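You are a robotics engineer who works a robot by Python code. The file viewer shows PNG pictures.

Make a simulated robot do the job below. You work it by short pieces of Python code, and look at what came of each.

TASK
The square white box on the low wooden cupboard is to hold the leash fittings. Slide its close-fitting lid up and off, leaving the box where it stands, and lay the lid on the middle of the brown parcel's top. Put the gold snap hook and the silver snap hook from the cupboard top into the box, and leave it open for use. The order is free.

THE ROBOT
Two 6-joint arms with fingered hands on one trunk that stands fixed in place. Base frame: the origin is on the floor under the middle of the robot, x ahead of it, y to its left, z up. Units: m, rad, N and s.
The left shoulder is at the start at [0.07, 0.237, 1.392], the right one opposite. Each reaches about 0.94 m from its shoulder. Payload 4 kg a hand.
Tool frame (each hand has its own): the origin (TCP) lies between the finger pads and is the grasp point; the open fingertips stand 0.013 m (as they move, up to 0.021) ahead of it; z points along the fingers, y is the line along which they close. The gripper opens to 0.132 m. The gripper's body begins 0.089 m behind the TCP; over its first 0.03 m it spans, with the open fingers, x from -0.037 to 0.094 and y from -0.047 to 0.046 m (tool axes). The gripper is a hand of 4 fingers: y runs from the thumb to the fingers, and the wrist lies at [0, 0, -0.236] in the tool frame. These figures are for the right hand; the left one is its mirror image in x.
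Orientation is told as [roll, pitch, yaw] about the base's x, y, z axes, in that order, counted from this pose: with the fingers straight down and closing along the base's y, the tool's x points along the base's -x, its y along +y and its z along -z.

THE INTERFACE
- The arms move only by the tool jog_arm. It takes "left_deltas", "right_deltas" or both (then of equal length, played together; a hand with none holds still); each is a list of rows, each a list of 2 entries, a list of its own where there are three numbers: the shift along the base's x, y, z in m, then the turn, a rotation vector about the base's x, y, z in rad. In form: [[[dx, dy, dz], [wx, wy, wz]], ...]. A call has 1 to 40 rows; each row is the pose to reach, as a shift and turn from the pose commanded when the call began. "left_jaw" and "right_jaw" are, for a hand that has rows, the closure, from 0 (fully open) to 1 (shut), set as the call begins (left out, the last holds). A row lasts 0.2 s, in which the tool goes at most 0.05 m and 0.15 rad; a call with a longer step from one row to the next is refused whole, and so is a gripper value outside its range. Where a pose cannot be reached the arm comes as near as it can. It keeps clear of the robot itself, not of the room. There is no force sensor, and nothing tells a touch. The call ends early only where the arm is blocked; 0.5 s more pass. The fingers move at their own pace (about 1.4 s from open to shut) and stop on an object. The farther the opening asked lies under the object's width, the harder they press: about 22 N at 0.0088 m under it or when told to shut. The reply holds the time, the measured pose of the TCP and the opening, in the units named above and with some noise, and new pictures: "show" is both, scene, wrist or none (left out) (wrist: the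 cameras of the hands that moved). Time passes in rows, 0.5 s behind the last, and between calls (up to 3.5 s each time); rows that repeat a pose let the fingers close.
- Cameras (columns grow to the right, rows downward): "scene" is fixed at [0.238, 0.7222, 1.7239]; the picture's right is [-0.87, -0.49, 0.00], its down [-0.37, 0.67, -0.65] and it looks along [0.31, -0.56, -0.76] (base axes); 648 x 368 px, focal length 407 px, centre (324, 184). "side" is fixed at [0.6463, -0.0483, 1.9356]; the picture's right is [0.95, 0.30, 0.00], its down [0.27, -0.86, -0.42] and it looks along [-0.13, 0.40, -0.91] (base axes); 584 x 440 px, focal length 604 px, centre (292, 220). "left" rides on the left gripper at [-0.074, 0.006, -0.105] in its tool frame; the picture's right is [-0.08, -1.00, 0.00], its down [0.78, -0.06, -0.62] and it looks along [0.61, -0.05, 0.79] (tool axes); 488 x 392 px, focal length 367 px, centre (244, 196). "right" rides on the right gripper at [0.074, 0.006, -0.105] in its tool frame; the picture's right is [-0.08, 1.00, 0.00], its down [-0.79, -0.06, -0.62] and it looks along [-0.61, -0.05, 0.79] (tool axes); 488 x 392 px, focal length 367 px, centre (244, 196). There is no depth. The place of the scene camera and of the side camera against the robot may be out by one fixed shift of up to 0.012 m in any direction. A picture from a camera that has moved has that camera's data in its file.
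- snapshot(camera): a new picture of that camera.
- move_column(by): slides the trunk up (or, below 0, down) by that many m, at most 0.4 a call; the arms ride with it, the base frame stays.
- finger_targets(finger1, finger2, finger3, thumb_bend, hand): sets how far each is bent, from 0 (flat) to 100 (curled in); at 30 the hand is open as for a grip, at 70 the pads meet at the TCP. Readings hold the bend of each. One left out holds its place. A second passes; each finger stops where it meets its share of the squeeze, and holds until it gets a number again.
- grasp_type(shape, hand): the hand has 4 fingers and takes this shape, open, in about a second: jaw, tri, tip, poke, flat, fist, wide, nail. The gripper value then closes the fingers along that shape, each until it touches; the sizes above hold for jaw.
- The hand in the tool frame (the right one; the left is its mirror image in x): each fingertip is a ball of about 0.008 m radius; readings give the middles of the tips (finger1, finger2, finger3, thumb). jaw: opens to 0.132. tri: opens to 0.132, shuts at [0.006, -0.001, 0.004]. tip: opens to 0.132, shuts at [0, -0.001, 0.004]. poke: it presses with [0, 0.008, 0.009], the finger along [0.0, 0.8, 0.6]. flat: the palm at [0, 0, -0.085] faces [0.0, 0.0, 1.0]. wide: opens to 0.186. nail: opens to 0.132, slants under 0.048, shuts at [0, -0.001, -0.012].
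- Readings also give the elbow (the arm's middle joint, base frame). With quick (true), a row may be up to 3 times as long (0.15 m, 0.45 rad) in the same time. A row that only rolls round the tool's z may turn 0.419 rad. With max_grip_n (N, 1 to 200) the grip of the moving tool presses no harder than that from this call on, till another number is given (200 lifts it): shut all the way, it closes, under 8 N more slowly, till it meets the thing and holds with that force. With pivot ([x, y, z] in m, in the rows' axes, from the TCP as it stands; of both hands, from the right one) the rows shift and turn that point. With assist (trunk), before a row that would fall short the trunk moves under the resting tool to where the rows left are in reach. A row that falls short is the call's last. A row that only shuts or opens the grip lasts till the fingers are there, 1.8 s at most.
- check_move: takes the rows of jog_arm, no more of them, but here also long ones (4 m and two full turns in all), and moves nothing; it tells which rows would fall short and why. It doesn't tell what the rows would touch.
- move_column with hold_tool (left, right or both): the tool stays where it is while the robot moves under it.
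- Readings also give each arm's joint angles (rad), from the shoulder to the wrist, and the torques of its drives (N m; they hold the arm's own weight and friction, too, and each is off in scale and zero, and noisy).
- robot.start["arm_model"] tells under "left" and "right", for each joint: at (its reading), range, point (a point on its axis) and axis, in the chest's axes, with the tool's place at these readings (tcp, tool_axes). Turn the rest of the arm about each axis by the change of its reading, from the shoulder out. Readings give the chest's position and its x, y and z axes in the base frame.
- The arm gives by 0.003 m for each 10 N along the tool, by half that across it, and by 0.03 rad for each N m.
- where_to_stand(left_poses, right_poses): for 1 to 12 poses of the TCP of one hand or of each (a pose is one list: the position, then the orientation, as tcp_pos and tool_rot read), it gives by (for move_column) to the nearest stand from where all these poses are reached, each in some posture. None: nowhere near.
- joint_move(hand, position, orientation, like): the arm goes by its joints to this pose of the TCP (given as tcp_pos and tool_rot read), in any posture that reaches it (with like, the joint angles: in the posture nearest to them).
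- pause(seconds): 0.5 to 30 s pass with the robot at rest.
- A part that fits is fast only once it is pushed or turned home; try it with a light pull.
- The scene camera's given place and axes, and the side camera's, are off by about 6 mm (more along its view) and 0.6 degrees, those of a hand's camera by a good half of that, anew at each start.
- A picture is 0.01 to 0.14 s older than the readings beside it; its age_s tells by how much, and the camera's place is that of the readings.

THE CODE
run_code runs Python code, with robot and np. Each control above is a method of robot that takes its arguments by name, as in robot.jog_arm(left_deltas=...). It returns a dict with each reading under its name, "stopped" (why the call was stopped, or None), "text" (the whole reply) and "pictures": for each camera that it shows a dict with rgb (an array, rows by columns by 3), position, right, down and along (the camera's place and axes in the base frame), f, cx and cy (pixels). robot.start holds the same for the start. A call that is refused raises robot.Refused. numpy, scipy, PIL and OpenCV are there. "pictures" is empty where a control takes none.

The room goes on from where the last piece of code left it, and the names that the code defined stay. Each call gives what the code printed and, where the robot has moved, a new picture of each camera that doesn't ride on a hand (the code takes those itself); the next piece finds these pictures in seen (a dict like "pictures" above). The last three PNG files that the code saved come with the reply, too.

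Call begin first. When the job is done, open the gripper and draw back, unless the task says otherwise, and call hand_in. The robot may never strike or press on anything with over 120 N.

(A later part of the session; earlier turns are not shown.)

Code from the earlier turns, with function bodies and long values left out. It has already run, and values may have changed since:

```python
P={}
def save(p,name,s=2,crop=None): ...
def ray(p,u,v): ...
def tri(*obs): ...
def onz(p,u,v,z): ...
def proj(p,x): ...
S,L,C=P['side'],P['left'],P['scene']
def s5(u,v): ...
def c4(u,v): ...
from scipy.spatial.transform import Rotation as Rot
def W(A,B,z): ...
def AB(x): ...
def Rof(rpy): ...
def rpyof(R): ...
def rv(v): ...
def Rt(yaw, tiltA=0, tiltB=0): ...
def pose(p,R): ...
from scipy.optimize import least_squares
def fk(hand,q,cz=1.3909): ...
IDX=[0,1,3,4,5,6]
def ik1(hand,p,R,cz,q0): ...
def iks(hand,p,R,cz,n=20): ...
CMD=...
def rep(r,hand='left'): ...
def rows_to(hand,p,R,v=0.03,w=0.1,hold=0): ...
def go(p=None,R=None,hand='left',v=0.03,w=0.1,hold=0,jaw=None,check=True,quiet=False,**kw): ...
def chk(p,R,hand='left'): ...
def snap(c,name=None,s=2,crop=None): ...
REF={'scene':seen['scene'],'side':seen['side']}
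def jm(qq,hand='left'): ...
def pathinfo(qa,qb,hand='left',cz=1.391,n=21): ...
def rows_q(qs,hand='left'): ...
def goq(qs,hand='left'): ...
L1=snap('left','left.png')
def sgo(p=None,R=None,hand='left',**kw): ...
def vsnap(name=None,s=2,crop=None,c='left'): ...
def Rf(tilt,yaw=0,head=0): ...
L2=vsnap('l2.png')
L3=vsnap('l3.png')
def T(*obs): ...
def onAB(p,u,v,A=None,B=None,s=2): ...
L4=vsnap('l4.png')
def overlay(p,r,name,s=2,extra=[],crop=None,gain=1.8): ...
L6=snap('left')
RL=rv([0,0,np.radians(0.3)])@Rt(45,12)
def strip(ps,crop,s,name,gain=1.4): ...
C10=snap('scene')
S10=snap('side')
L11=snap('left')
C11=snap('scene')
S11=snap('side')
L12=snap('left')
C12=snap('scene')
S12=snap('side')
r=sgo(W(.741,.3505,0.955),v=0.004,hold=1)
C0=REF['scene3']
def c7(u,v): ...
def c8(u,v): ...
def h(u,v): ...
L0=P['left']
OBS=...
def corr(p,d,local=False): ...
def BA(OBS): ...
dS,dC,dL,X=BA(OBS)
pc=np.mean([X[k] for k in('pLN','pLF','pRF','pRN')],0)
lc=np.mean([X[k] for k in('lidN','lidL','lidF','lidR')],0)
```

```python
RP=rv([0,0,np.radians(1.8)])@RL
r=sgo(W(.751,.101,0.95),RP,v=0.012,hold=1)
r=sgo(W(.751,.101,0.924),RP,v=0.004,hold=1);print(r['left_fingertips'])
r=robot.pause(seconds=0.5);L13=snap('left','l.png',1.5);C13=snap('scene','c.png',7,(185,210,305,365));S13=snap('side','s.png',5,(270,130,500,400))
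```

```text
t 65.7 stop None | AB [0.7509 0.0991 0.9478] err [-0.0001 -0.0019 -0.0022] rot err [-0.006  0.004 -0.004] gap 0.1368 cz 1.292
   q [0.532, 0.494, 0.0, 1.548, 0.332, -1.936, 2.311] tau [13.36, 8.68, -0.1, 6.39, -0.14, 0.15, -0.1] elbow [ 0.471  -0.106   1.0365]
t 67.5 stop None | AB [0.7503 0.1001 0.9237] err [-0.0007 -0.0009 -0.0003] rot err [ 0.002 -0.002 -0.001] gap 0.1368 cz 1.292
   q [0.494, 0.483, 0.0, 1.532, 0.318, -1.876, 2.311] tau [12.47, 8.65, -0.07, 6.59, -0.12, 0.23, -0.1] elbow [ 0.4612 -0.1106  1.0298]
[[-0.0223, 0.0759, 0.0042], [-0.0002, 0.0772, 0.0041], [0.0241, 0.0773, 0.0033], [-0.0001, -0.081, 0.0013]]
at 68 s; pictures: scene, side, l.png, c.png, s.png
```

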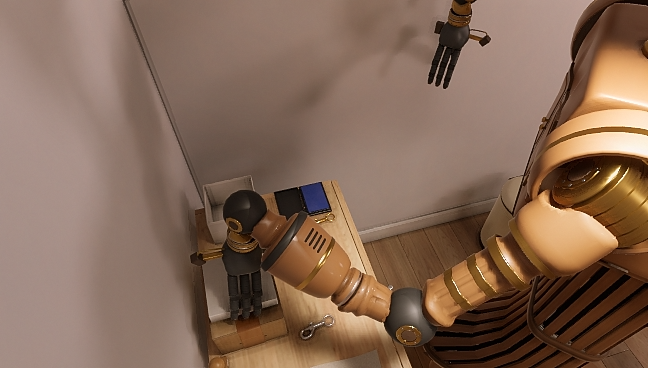

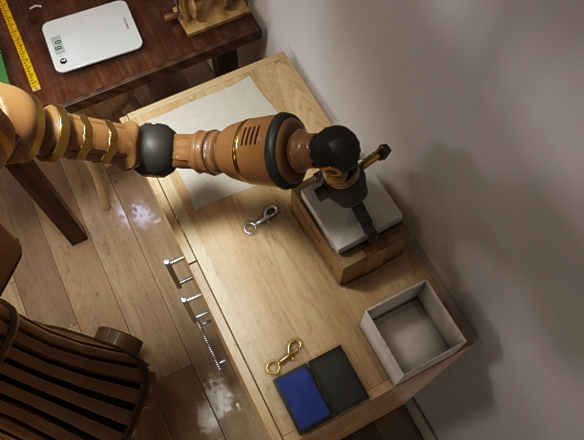

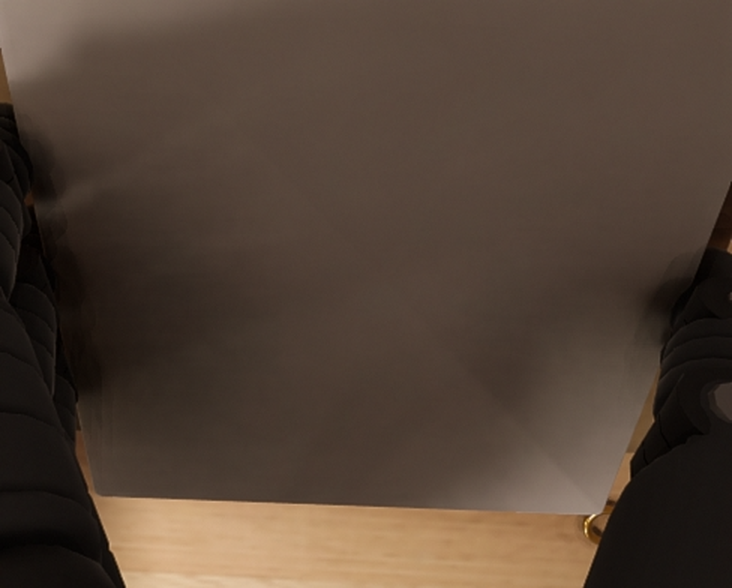

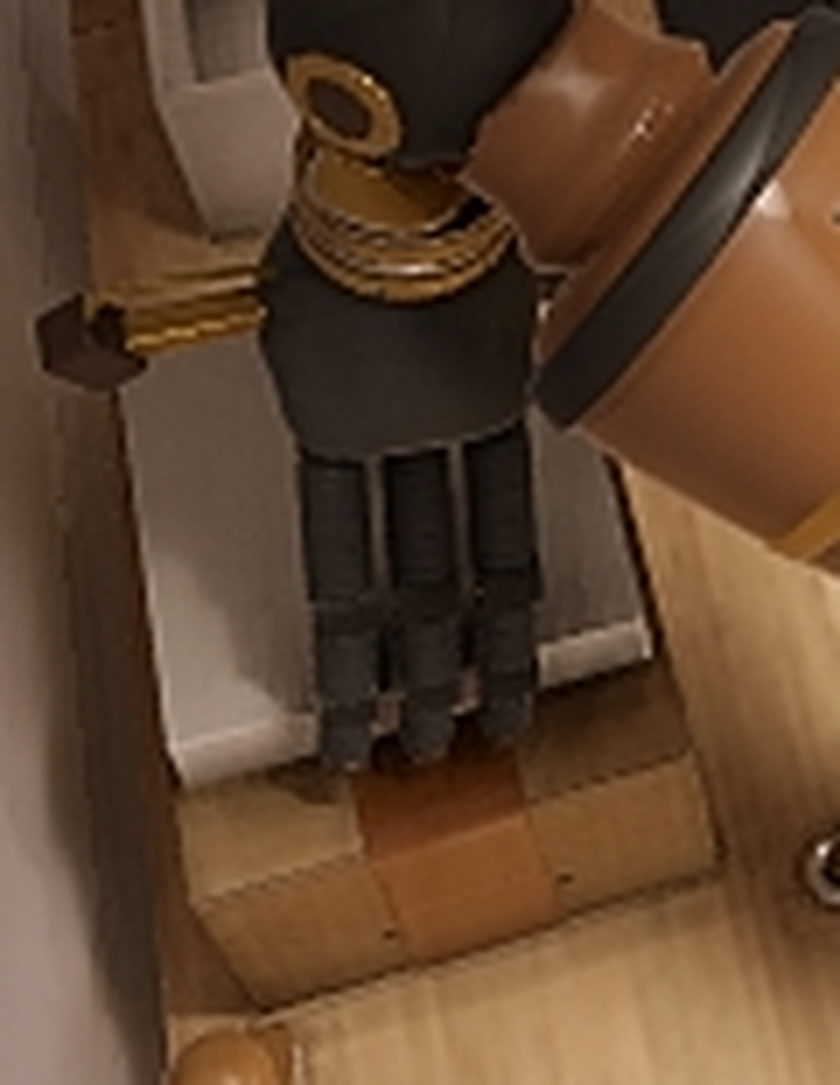

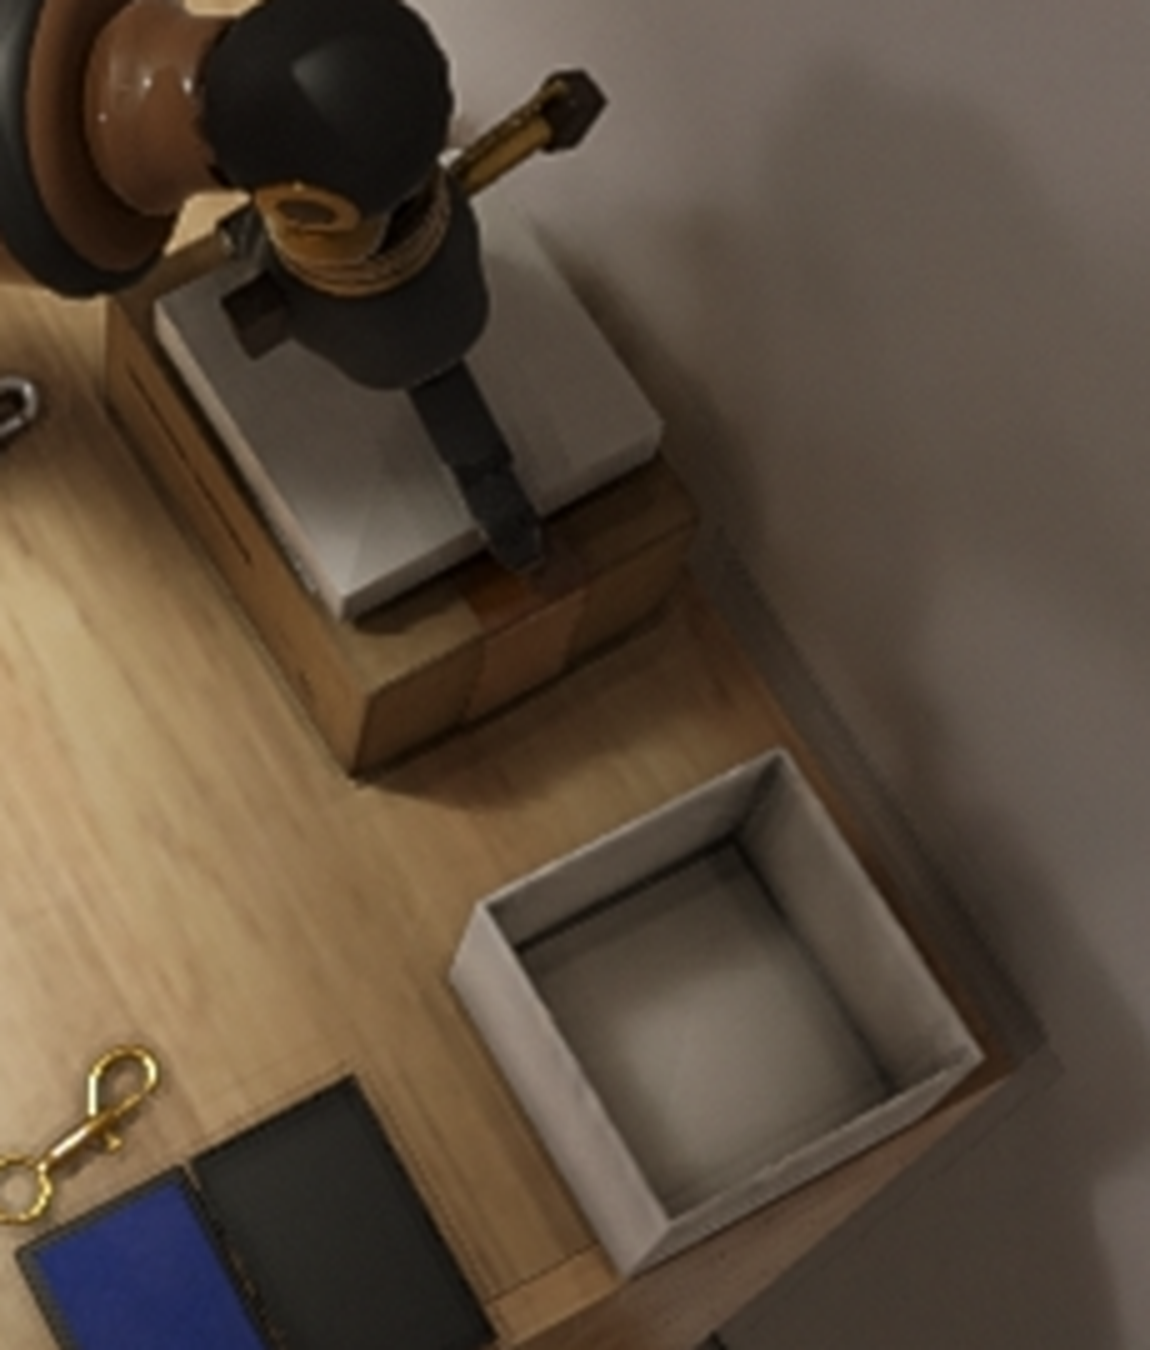

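```python
Sc,Cc=corr(S,dS),corr(C,dC)
def s5b(u,v): return (270+u/5,130+v/5)
def c7b(u,v): return (185+u/7,210+v/7)
print('lid LN top',AB(tri((Sc,*s5b(158,303)),(Cc,*c7b(643,617)))[0]))
for uv in [(345,592),(662,425),(158,303)]: print(AB(onz(Sc,*s5b(*uv),0.933)))
for uv in [(172,747),(643,617)]: print(AB(onz(Cc,*c7b(*uv),0.933)))
print('box rim',[AB(onz(Sc,*s5b(*uv),0.897)) for uv in [(480,905),(780,748),(983,1057),(668,1228)]])
LL=[]
for z in (0.921,0.919,0.917,0.915):
    r=go(W(.7515,.1015,z),v=0.001,hold=1);print('   ',r['left_fingertips'][1:]);LL.append(snap('left'))
strip([L13]+LL,(20,290,110,360),3.3,'l.png',2);strip([L13]+LL,(370,290,460,360),3.3,'l2.png',2)
```

```text
lid LN top [0.6807 0.0365 0.9275]
[0.6849 0.1735 0.933 ]
[0.8213 0.1688 0.933 ]
[0.6791 0.0389 0.933 ]
[0.8178 0.0323 0.933 ]
[0.6809 0.0339 0.933 ]
box rim [array([0.6788, 0.2891, 0.897 ]), array([0.8056, 0.288 , 0.897 ]), array([0.8075, 0.4165, 0.897 ]), array([0.6789, 0.4166, 0.897 ])]
t 69.1 stop None | AB [0.7519 0.1014 0.9201] err [ 0.0004 -0.0001 -0.0009] rot err [ 0.001 -0.003 -0.001] gap 0.1372 cz 1.292
   q [0.497, 0.478, 0.0, 1.518, 0.312, -1.868, 2.307] tau [12.37, 9.63, -0.17, 6.9, -0.07, 0.17, -0.03] elbow [ 0.4602 -0.1097  1.0284]
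    [[-0.0002, 0.0772, 0.0041], [0.023, 0.078, 0.0035], [-0.0001, -0.081, 0.0013]]
t 69.8 stop None | AB [0.7507 0.1018 0.918 ] err [-0.0008  0.0003 -0.001 ] rot err [ 0.001 -0.003 -0.001] gap 0.1372 cz 1.2918
   q [0.494, 0.476, 0.0, 1.522, 0.312, -1.866, 2.309] tau [12.07, 9.53, -0.16, 6.56, -0.06, 0.06, -0.08] elbow [ 0.4585 -0.1092  1.0271]
    [[-0.0002, 0.0772, 0.0041], [0.023, 0.078, 0.0035], [-0.0001, -0.081, 0.0013]]
t 70.7 stop None | AB [0.7509 0.1018 0.9175] err [-0.0006  0.0003  0.0005] rot err [ 0.001 -0.003 -0.001] gap 0.1385 cz 1.2918
   q [0.494, 0.476, 0.0, 1.518, 0.311, -1.864, 2.309] tau [11.99, 7.82, -0.2, 5.71, -0.07, 0.13, -0.13] elbow [ 0.4594 -0.1074  1.0269]
    [[-0.0002, 0.0772, 0.0041], [0.023, 0.078, 0.0035], [0.0002, -0.0814, 0.0006]]
t 71.5 stop None | AB [0.7494 0.1015 0.9179] err [-0.0021  0.      0.0029] rot err [ 0.003 -0.001 -0.001] gap 0.1389 cz 1.2918
   q [0.494, 0.475, 0.0, 1.517, 0.307, -1.864, 2.307] tau [11.14, 7.54, -0.03, 5.26, 0.05, 0.0, -0.07] elbow [ 0.4594 -0.1074  1.0269]
    [[-0.0002, 0.0772, 0.0041], [0.023, 0.078, 0.0035], [0.0002, -0.0814, 0.0006]]
at 72 s; pictures: scene, side, l.png, l2.png
```

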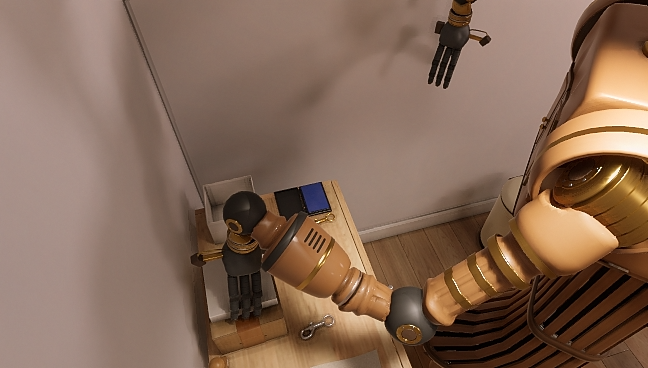

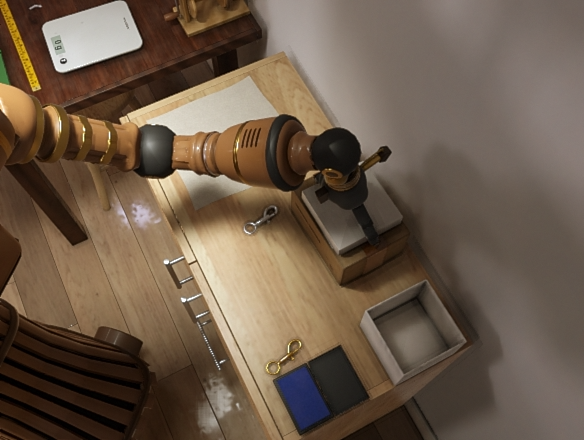

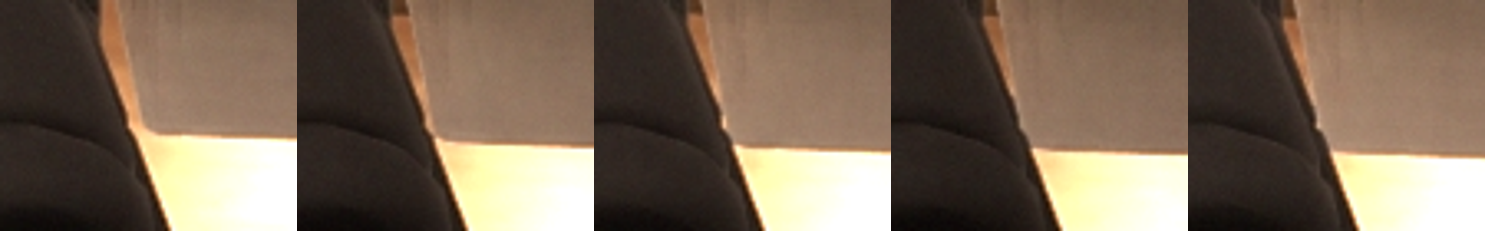

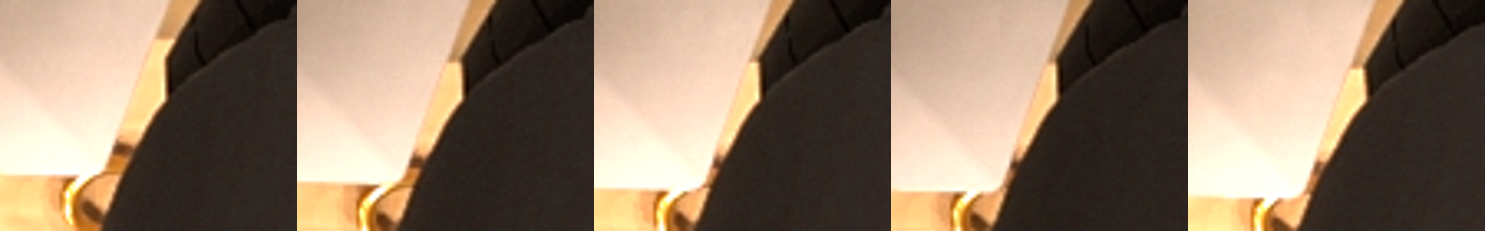

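```python
r=go(W(.751,.1015,0.9175),v=0.002,hold=0)
r=go(jaw=0.11,hold=7);print(r['left_fingertips'])
r=sgo(W(.745,.1015,0.965),v=0.008,hold=1)
r=sgo(W(.72,.11,1.03),Rt(35,35),v=0.02)
L14=vsnap('l.png');S14=snap('side','s.png',5,(270,130,500,400));C14=snap('scene','c.png',6,(185,160,345,365))
```

```text
t 72.2 stop None | AB [0.7494 0.1015 0.9184] err [-0.0016  0.      0.0009] rot err [ 0.002 -0.    -0.001] gap 0.1388 cz 1.2917
   q [0.496, 0.475, 0.0, 1.517, 0.305, -1.868, 2.307] tau [12.15, 8.16, -0.13, 5.99, -0.02, 0.19, -0.06] elbow [ 0.4578 -0.1068  1.0261]
t 74.7 stop None | AB [0.7498 0.1021 0.9172] err [-0.0012  0.0006 -0.0003] rot err [ 0.003 -0.001 -0.001] gap 0.1657 cz 1.2918
   q [0.492, 0.475, 0.0, 1.52, 0.307, -1.866, 2.309] tau [12.8, 8.89, -0.19, 6.63, -0.14, 0.2, -0.06] elbow [ 0.457  -0.1054  1.0277]
[[-0.0232, 0.0898, -0.0049], [0.0008, 0.0911, -0.0061], [0.0237, 0.0911, -0.0049], [-0.0004, -0.0928, -0.009]]
t 76.3 stop None | AB [0.745  0.1003 0.9652] err [ 0.     -0.0012  0.0002] rot err [ 0.003 -0.001 -0.001] gap 0.1657 cz 1.2918
   q [0.539, 0.497, 0.0, 1.59, 0.335, -1.979, 2.323] tau [13.05, 9.26, -0.14, 6.19, -0.06, 0.18, -0.08] elbow [ 0.4713 -0.1046  1.0367]
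t 77.8 stop None | AB [0.7196 0.1093 1.0301] err [-0.0004 -0.0007  0.0001] rot err [0.001 0.003 0.004] gap 0.1657 cz 1.2918
   q [0.415, 0.403, 0.0, 1.977, -0.017, -1.941, 2.094] tau [11.6, 6.56, -0.17, 5.69, -0.36, 0.43, -0.16] elbow [ 0.4293 -0.1044  1.0013]
at 78 s; pictures: scene, side, l.png, s.png, c.png
```

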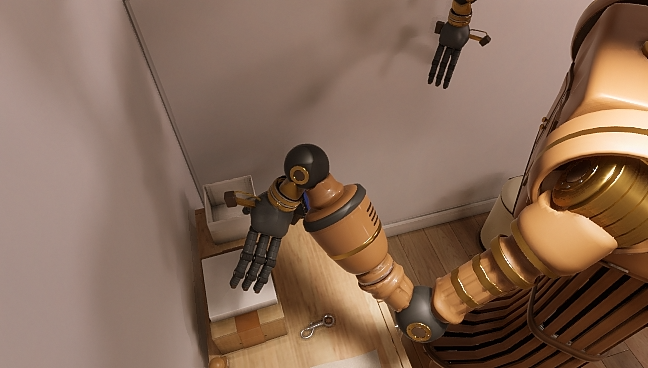

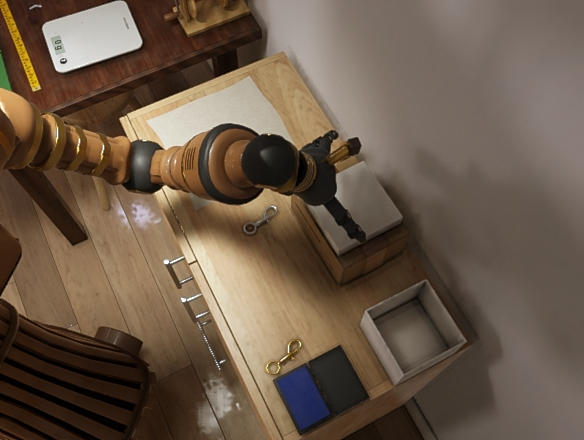

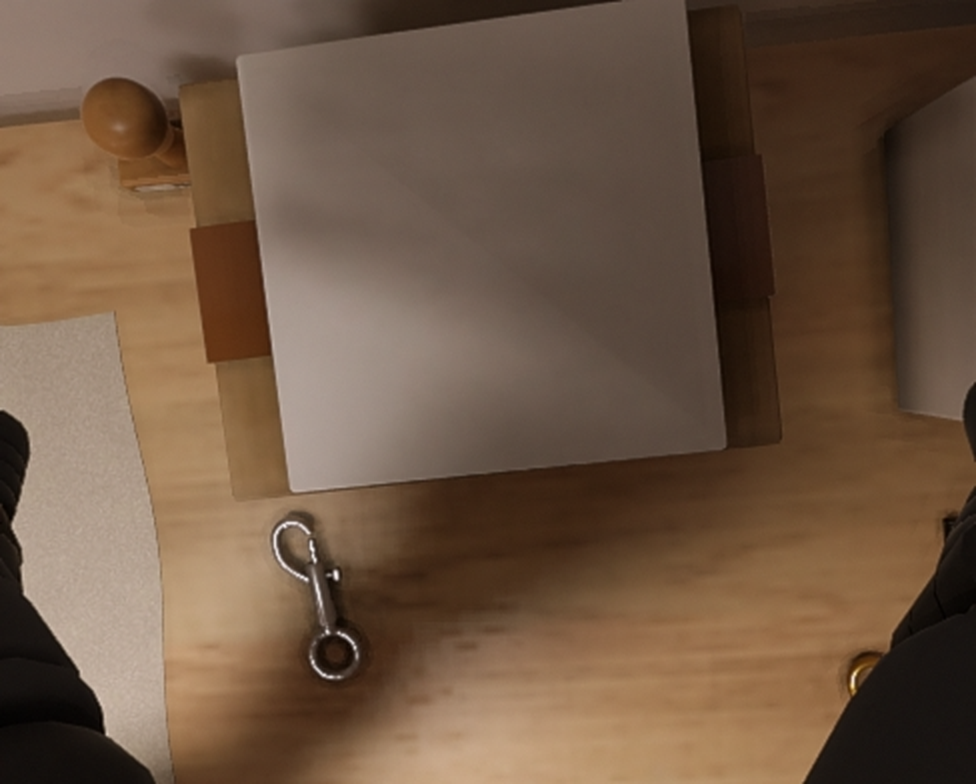

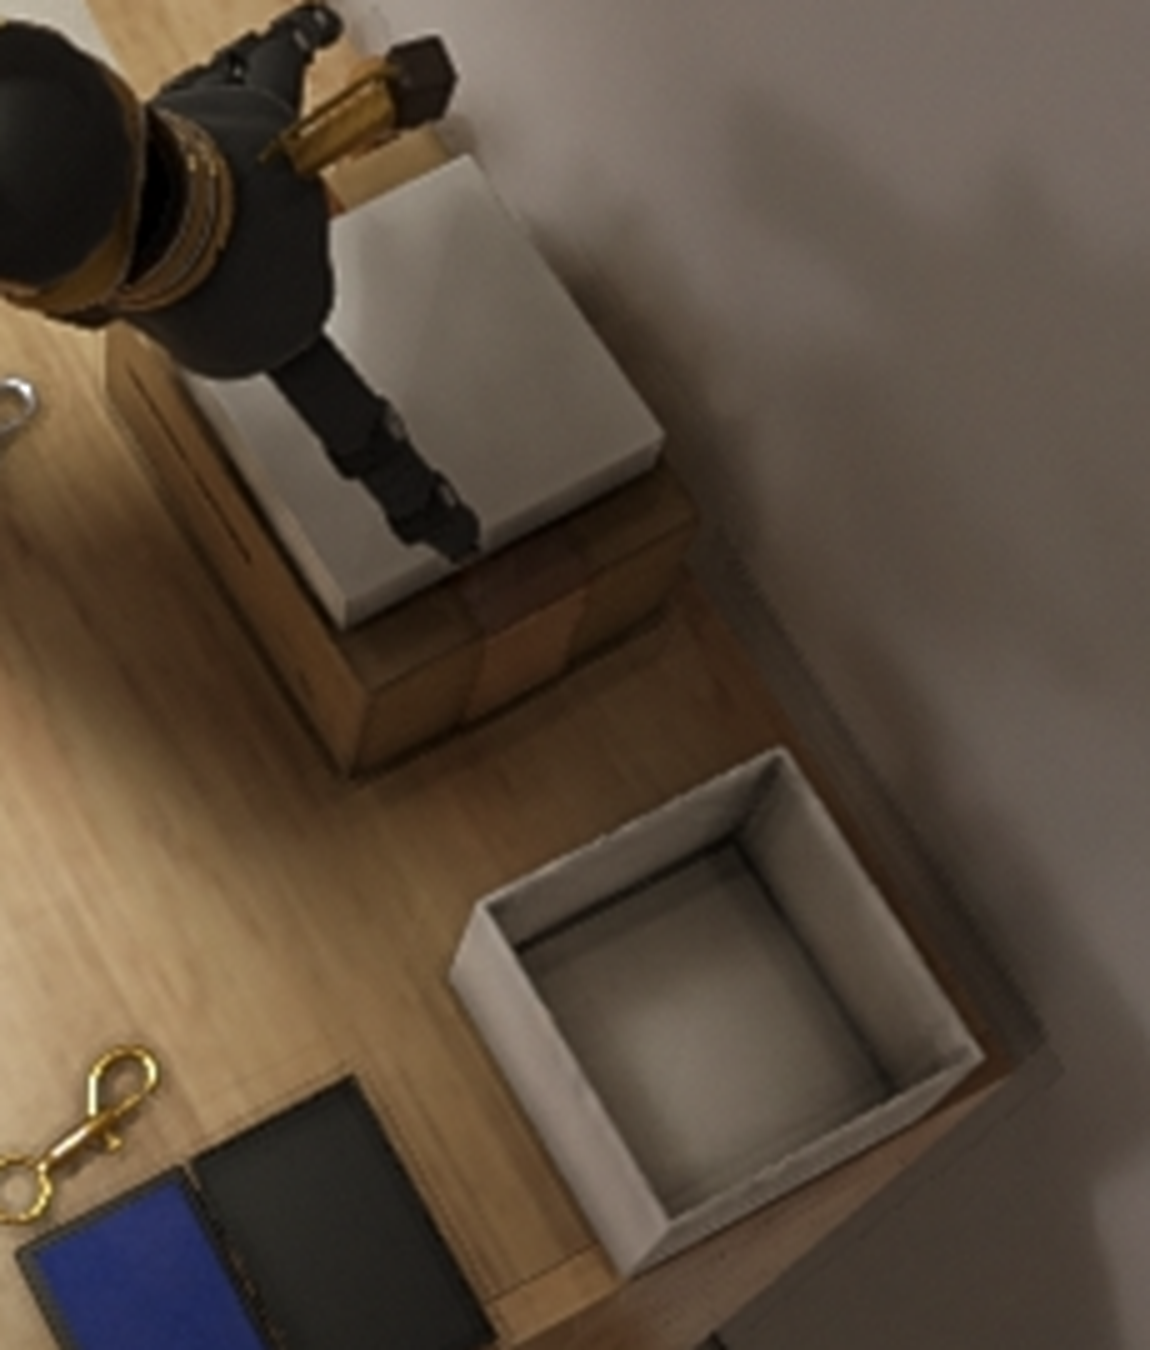

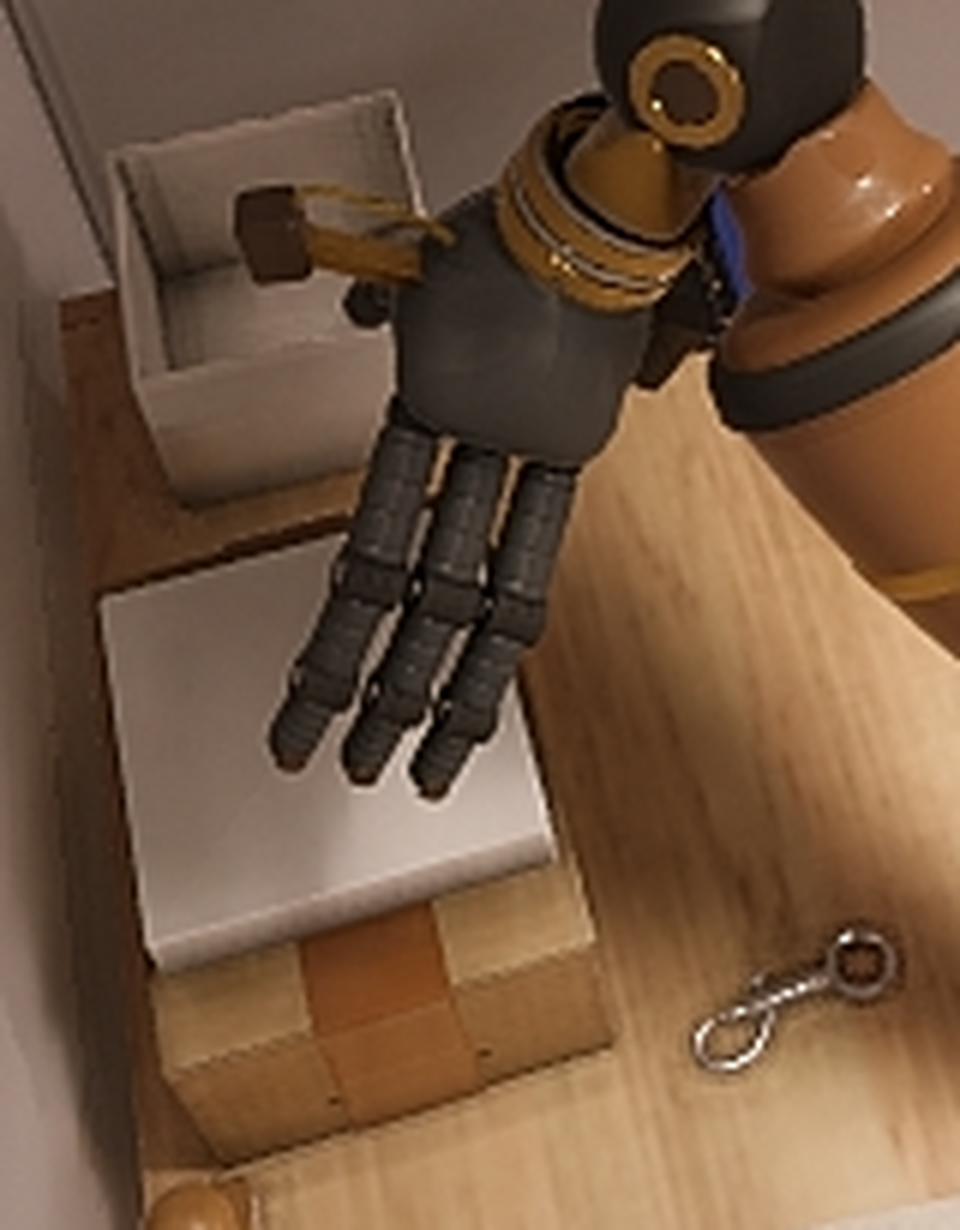

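```python
Lc=corr(L14,dL)
lidc=[AB(onz(Lc,u/2,v/2,.928)) for u,v in [(237,58),(290,492),(727,448),(686,-3)]]
parc=[AB(onz(Lc,u/2,v/2,.898)) for u,v in [(179,85),(234,500),(782,442),(741,5)]]
print(lidc,np.mean(lidc,0));print(parc,np.mean(parc,0))
for n,uv in dict(ring=(335,653),loop=(293,545),shaft_top=(316,570),shaft_bot=(328,622),knob=(336,575),tip=(290,520),end=(340,680)).items(): print(n,AB(onz(Lc,uv[0]/2,uv[1]/2,.806)))
Lc=corr(L6,dL)
for n,uv in dict(ring=(313,705),loop=(265,615),shaft_top=(292,642),shaft_bot=(305,682),knob=(315,647),tip=(258,593),end=(318,726)).items(): print('g',n,AB(onz(Lc,uv[0]/2,uv[1]/2,.806)))
r=robot.grasp_type(shape='nail',hand='left');print(r['left_fingertips'],r['left_bend'],r['left_finger_gap'])
r=go(jaw=0.83,hold=8,max_grip_n=20);print(r['left_fingertips'],r['left_bend'],r['left_finger_gap'])
r=robot.pause(seconds=0.5);L15=snap('left');overlay(L15,r,'l.png',gain=2)
snap('scene','c.png',6,(200,150,340,310));snap('side','s.png',6,(260,110,400,270))
```

```text
[array([0.8184, 0.0315, 0.928 ]), array([0.6812, 0.0351, 0.928 ]), array([0.6853, 0.1737, 0.928 ]), array([0.8219, 0.1701, 0.928 ])] [0.7517 0.1026 0.928 ]
[array([ 0.824 , -0.0013,  0.898 ]), array([0.6745, 0.0036, 0.898 ]), array([0.6814, 0.2002, 0.898 ]), array([0.8306, 0.1953, 0.898 ])] [0.7526 0.0994 0.898 ]
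ring [0.5783 0.0073 0.806 ]
loop [ 0.6339 -0.0086  0.806 ]
shaft_top [0.6206 0.0016 0.806 ]
shaft_bot [0.5941 0.0052 0.806 ]
knob [0.6175 0.0114 0.806 ]
tip [ 0.6464 -0.009   0.806 ]
end [0.5645 0.0086 0.806 ]
g ring [0.4933 0.286  0.806 ]
g loop [0.5494 0.2664 0.806 ]
g shaft_top [0.5337 0.2777 0.806 ]
g shaft_bot [0.5085 0.2826 0.806 ]
g knob [0.5312 0.2881 0.806 ]
g tip [0.5619 0.264  0.806 ]
g end [0.4787 0.2879 0.806 ]
[[-0.0224, 0.099, -0.0091], [0.0003, 0.0751, 0.0043], [0.0226, 0.1019, -0.0121], [0.0, -0.0758, 0.003]] [3.0, 29.0, 1.0, 26.0] 0.1317
t 83.3 stop None | AB [0.7196 0.1095 1.0303] err [-0.0004 -0.0005  0.0003] rot err [-0.001  0.004  0.004] gap 0.0221 cz 1.2918
   q [0.417, 0.401, 0.0, 1.976, -0.017, -1.943, 2.094] tau [11.24, 6.93, -0.13, 5.93, -0.29, 0.52, -0.08] elbow [ 0.4318 -0.1035  1.0043]
[[-0.0225, 0.1013, -0.0104], [-0.0003, 0.0193, -0.0106], [0.0231, 0.0997, -0.0106], [-0.0006, -0.0209, -0.0121]] [2.0, 69.0, 3.0, 53.0] 0.0221
at 84 s; pictures: scene, side, l.png, c.png, s.png
```

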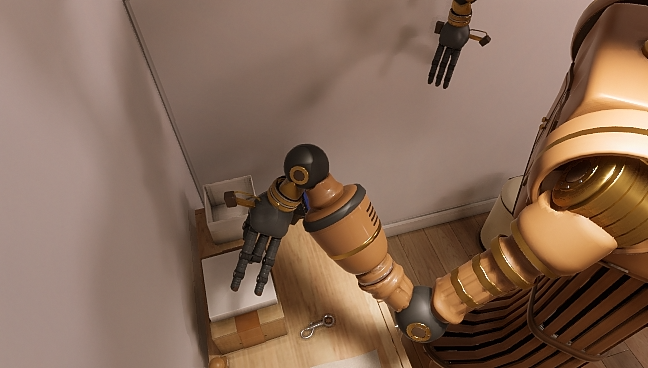

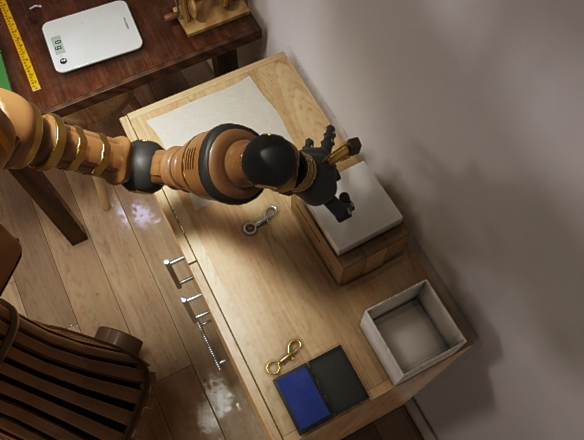

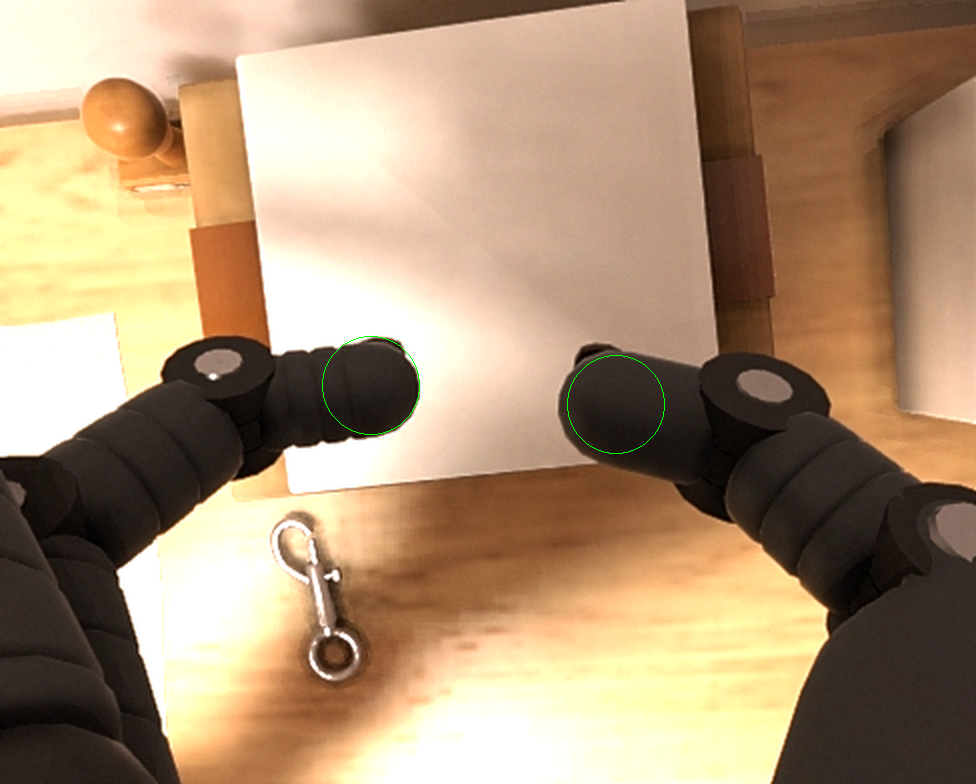

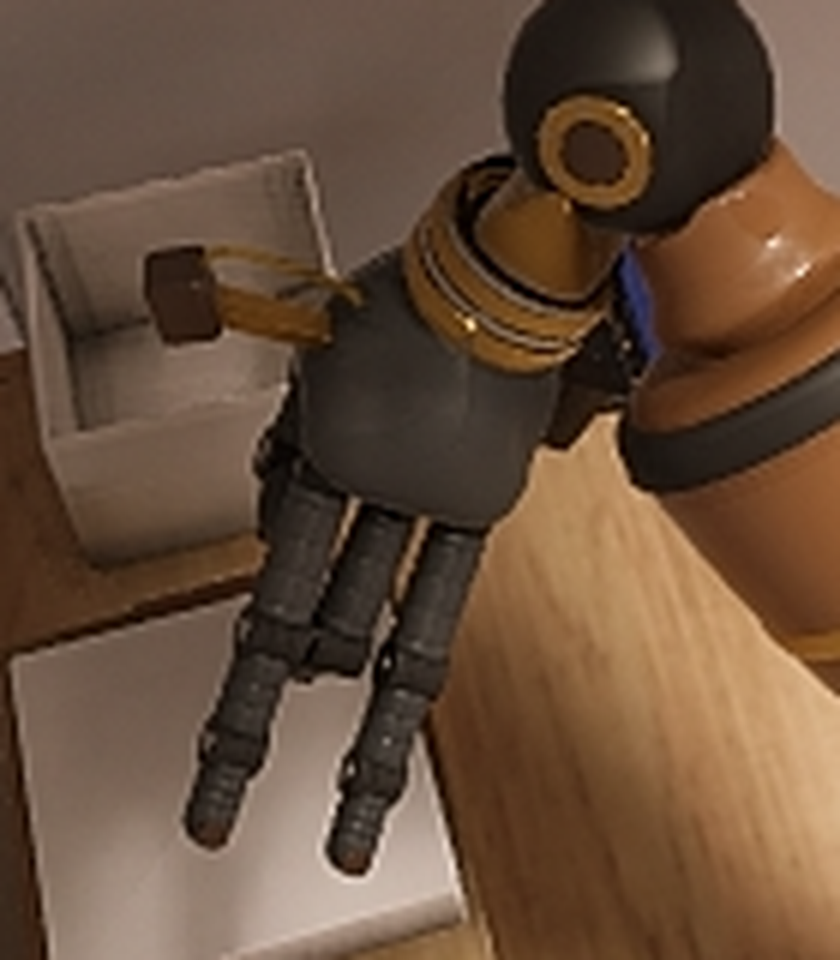

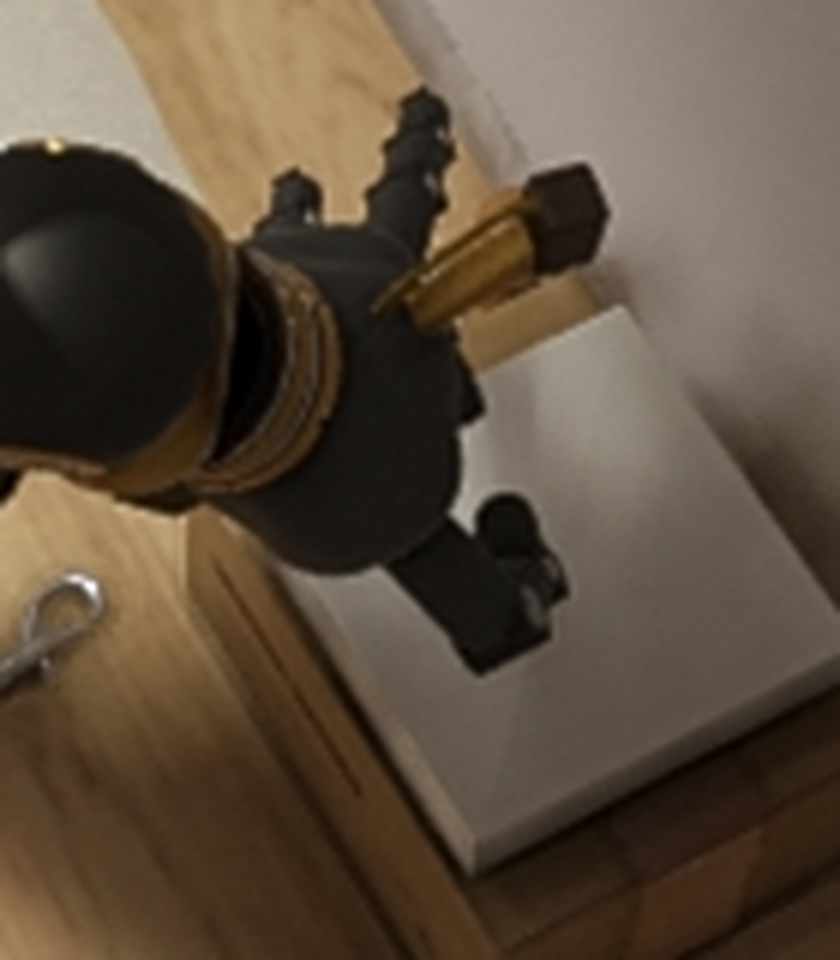

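```python
def toolpt(p,r,u,v,x,s=2):
    Rm=Rof(r['left_tool_rot']);t=np.array(r['left_tcp_pos']);o,d=ray(p,u/s,v/s);o=Rm.T@(o-t);d=Rm.T@d
    return (o+d*(x-o[0])/d[0]).round(4)
r15=r
for uv in [(218,362),(0,490),(765,385),(965,530)]: print(toolpt(L15,r15,*uv,-0.011))
r=sgo(W(.60,.10,0.98),Rt(45,20),v=0.02)
r=robot.grasp_type(shape='jaw',hand='left')
r=go(jaw=0.94,hold=9);print(r['left_fingertips'],r['left_bend'],r['left_finger_gap'])
r16=robot.pause(seconds=0.5);L16=snap('left');overlay(L16,r16,'l.png',gain=2)
snap('side','s.png',6,(200,130,380,310))
```

```text
[-0.011   0.0394 -0.021 ]
[-0.011   0.056  -0.0475]
[-0.011  -0.0407 -0.0183]
[-0.011  -0.0573 -0.0457]
Traceback (most recent call last):
  File "code40", line 7, in <module>
    r=sgo(W(.60,.10,0.98),Rt(45,20),v=0.02)
  File "code23", line 6, in sgo
    raise RuntimeError(t)
RuntimeError: left hand would fall short: row 3, 4, 5, 6, 7 (row 3: joint 5 at its end (1 is at the shoulder); short by 0.019 m and 0.052 rad; the last pose is in reach with the trunk moved by 0.1 m; with assist the robot looks for a place from which the rows are in reach)
left fingertips at the last pose, as now bent (base frame): [[0.435, 0.438, 0.998], [0.478, 0.364, 0.99], [0.406, 0.406, 0.981], [0.506, 0.336, 0.991]]
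at 84 s; pictures: scene, side
```

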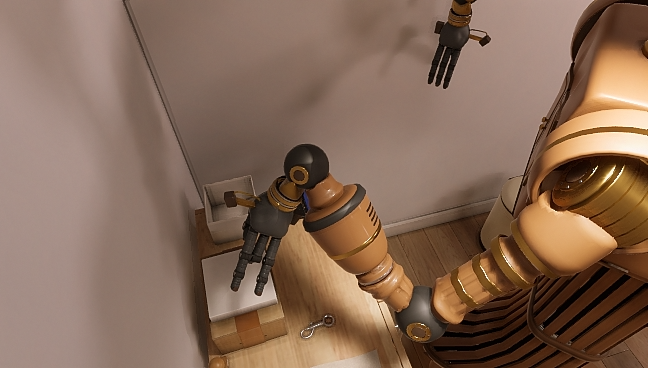

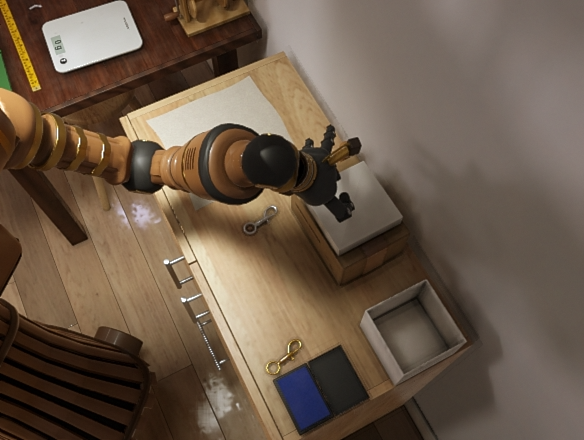

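```python
r=robot.move_column(by=0.10,hold_tool='left');rep(r);CMD['right'][0]=np.array(r['right_tcp_pos'])
r=sgo(W(.60,.08,0.98),Rt(45,20),v=0.02)
r=robot.grasp_type(shape='jaw',hand='left')
r=go(jaw=0.94,hold=9);print(r['left_fingertips'],r['left_bend'],r['left_finger_gap'])
r16=robot.pause(seconds=0.5);L16=snap('left');overlay(L16,r16,'l.png',gain=2)
snap('side','s.png',6,(200,130,380,310));
```

```text
t 86.0 stop None | AB [0.7198 0.1093 1.0298] err [-0.0002 -0.0007 -0.0002] rot err [-0.001  0.004  0.004] gap 0.0221 cz 1.3898
   q [0.255, 0.356, 0.0, 1.881, -0.068, -1.7, 2.147] tau [10.36, 7.36, -0.09, 7.11, -0.29, 0.42, -0.11] elbow [ 0.3868 -0.1232  1.073 ]
t 87.9 stop None | AB [0.6008 0.0794 0.9808] err [ 0.0008 -0.0006  0.0008] rot err [ 0.003 -0.001  0.002] gap 0.0221 cz 1.3899
   q [0.051, 0.347, 0.0, 2.087, 0.099, -1.89, 2.428] tau [6.99, 5.74, -0.24, 6.45, -0.16, 0.17, -0.12] elbow [ 0.3359 -0.17    1.055 ]
t 93.3 stop None | AB [0.6012 0.0788 0.9803] err [ 0.0012 -0.0012  0.0003] rot err [-0.     0.001  0.002] gap 0.0075 cz 1.3899
   q [0.051, 0.349, 0.0, 2.086, 0.101, -1.888, 2.428] tau [7.29, 6.16, -0.23, 6.86, -0.18, 0.27, -0.07] elbow [ 0.3359 -0.17    1.055 ]
[[-0.0232, 0.0113, 0.0055], [-0.0001, 0.0122, 0.0059], [0.0232, 0.0104, 0.0056], [0.0001, -0.0136, 0.0032]] [68.0, 68.0, 68.0, 68.0] 0.0075
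at 94 s; pictures: scene, side, l.png, s.png
```

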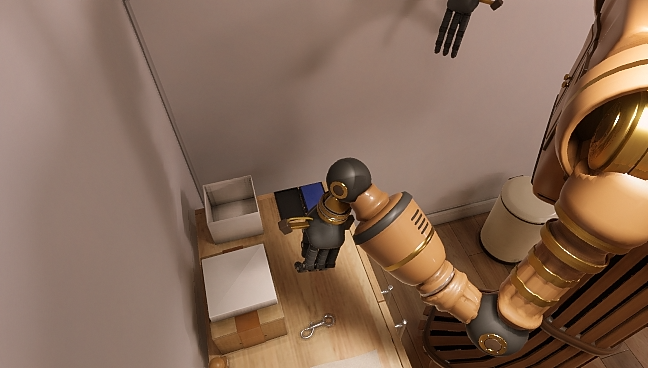

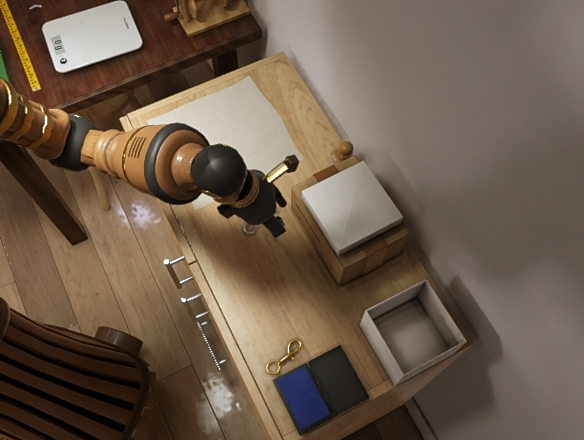

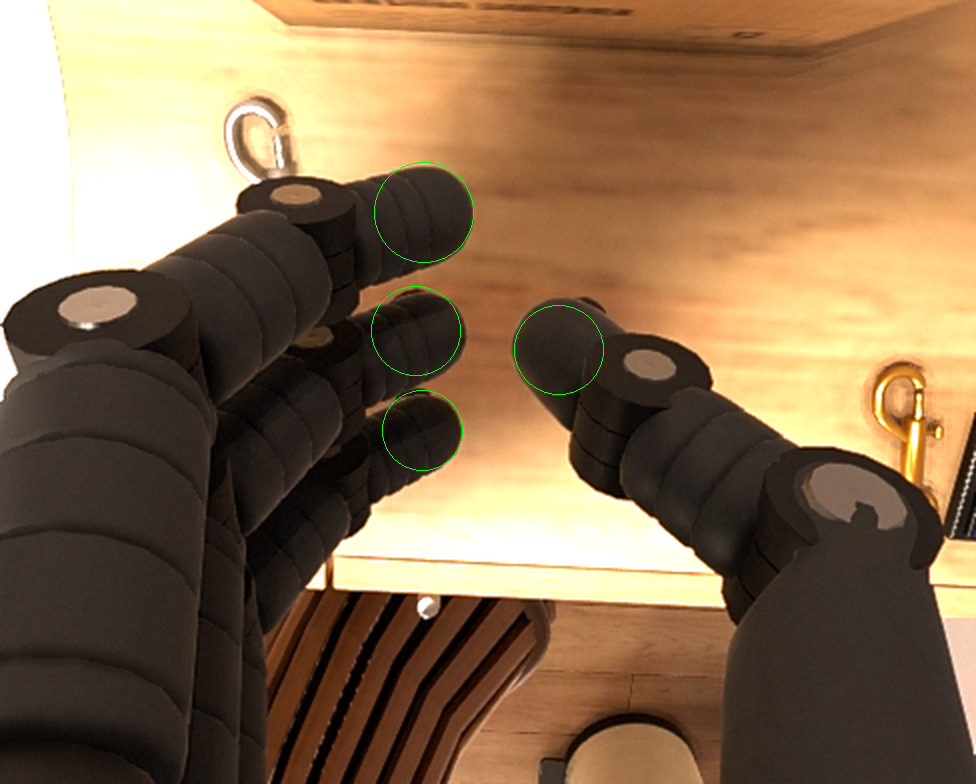

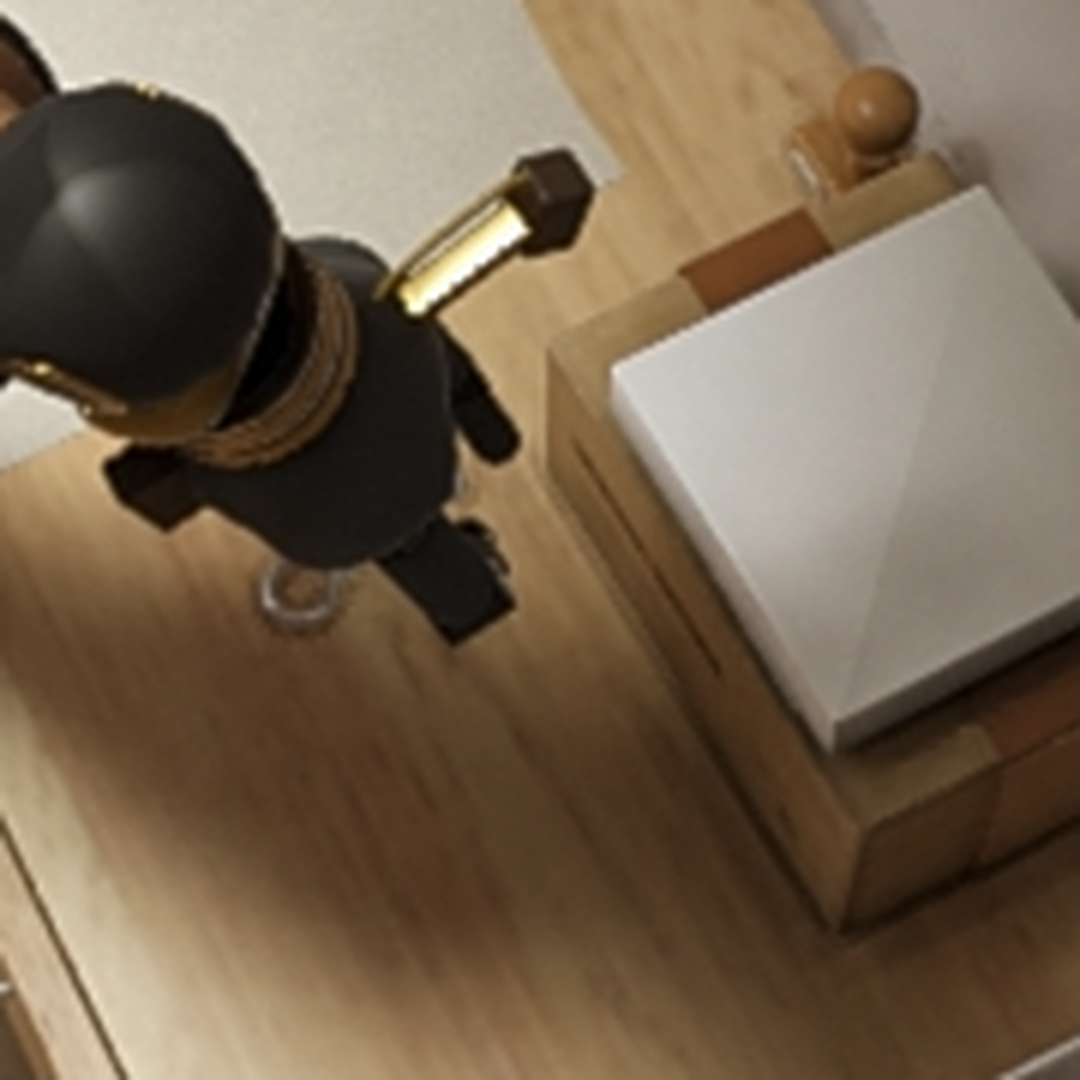

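```python
for uv,x in [((296,194),-.033),((237,207),-.032),((97,306),-.034),((2,325),-.033),((650,365),-.011),((712,385),-.01),((853,495),-.013),((943,530),-.012),((976,700),0)]: print(uv,toolpt(L16,r16,*uv,x))
qn=np.array(r16['left_joint angles'])
for cz in (1.39,1.29,1.22):
    for nm,p,R in (('silver',W(.607,.003,.815),Rt(53)),('silver up',W(.607,.003,.87),Rt(53)),('gold',W(.521,.28,.815),Rt(56)),('box',W(.743,.352,.825),Rt(45,5)),('box10',W(.743,.352,.825),Rt(45,7,7)),('boxup',W(.743,.352,.94),Rt(45,7,7))):
        q,e=ik1('left',p,R,cz,[.8,.1,0,1.1,-.1,-1.6,2.2]);print(cz,nm,q[IDX].round(2),round(e,3),'elbow',AB(fk('left',q,cz)[2][3]))
```

```text
(296, 194) [-0.033   0.027  -0.0132]
(237, 207) [-0.032   0.034  -0.0163]
(97, 306) [-0.034   0.0394 -0.0445]
(2, 325) [-0.033   0.0472 -0.0473]
(650, 365) [-0.011  -0.0244 -0.0154]
(712, 385) [-0.01   -0.0336 -0.0181]
(853, 495) [-0.013  -0.0441 -0.0428]
(943, 530) [-0.012  -0.0538 -0.0468]
(976, 700) [ 0.     -0.056  -0.0612]
1.39 silver [-0.04  0.53  1.61  0.53 -1.57  2.51] 0.0 elbow [ 0.3587 -0.232   1.08  ]
1.39 silver up [-0.04  0.62  1.75  0.62 -1.67  2.6 ] 0.0 elbow [ 0.3767 -0.2511  1.0969]
1.39 gold [ 0.36 -0.13  1.25 -0.13 -1.61  2.59] 0.0 elbow [0.2921 0.025  1.069 ]
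1.39 box [ 1.01  0.03  0.18 -0.05 -0.98  2.35] 0.045 elbow [0.4517 0.0995 1.2267]
1.39 box10 [ 1.    0.05  0.18  0.04 -0.91  2.3 ] 0.03 elbow [0.4547 0.0933 1.223 ]
1.39 boxup [ 1.08  0.06  0.36  0.04 -1.27  2.31] 0.0 elbow [0.4645 0.1006 1.2484]
1.29 silver [-0.03  0.7   1.84  0.71 -1.75  2.67] 0.0 elbow [ 0.3953 -0.2645  1.0145]
1.29 silver up [ 0.    0.8   1.94  0.84 -1.82  2.77] 0.0 elbow [ 0.421  -0.2778  1.041 ]
1.29 gold [ 0.39 -0.16  1.5  -0.16 -1.89  2.56] 0.0 elbow [0.2909 0.0373 0.9745]
1.29 box [ 1.15  0.04  0.18 -0.05 -1.21  2.34] 0.017 elbow [0.466  0.1135 1.1739]
1.29 box10 [ 1.15  0.06  0.18  0.03 -1.15  2.3 ] 0.001 elbow [0.4705 0.1072 1.1714]
1.29 boxup [ 1.03  0.06  0.74  0.04 -1.6   2.32] 0.0 elbow [0.4613 0.0947 1.1346]
1.22 silver [ 0.01  0.83  1.96  0.87 -1.84  2.79] 0.0 elbow [ 0.4282 -0.2808  0.9791]
1.22 silver up [ 0.08  0.93  2.02  1.01 -1.9   2.88] 0.0 elbow [ 0.4538 -0.2885  1.0102]
1.22 gold [ 0.42 -0.19  1.64 -0.21 -2.01  2.53] 0.013 elbow [0.2895 0.0522 0.9119]
1.22 box [ 1.25  0.04  0.18 -0.05 -1.35  2.33] 0.004 elbow [0.4732 0.1204 1.1387]
1.22 box10 [ 1.02  0.06  0.63  0.04 -1.48  2.31] 0.0 elbow [0.4593 0.0938 1.0603]
1.22 boxup [ 1.1   0.06  0.82  0.04 -1.75  2.32] 0.0 elbow [0.4682 0.1008 1.0854]
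at 94 s; pictures: none, as the robot has not moved
```

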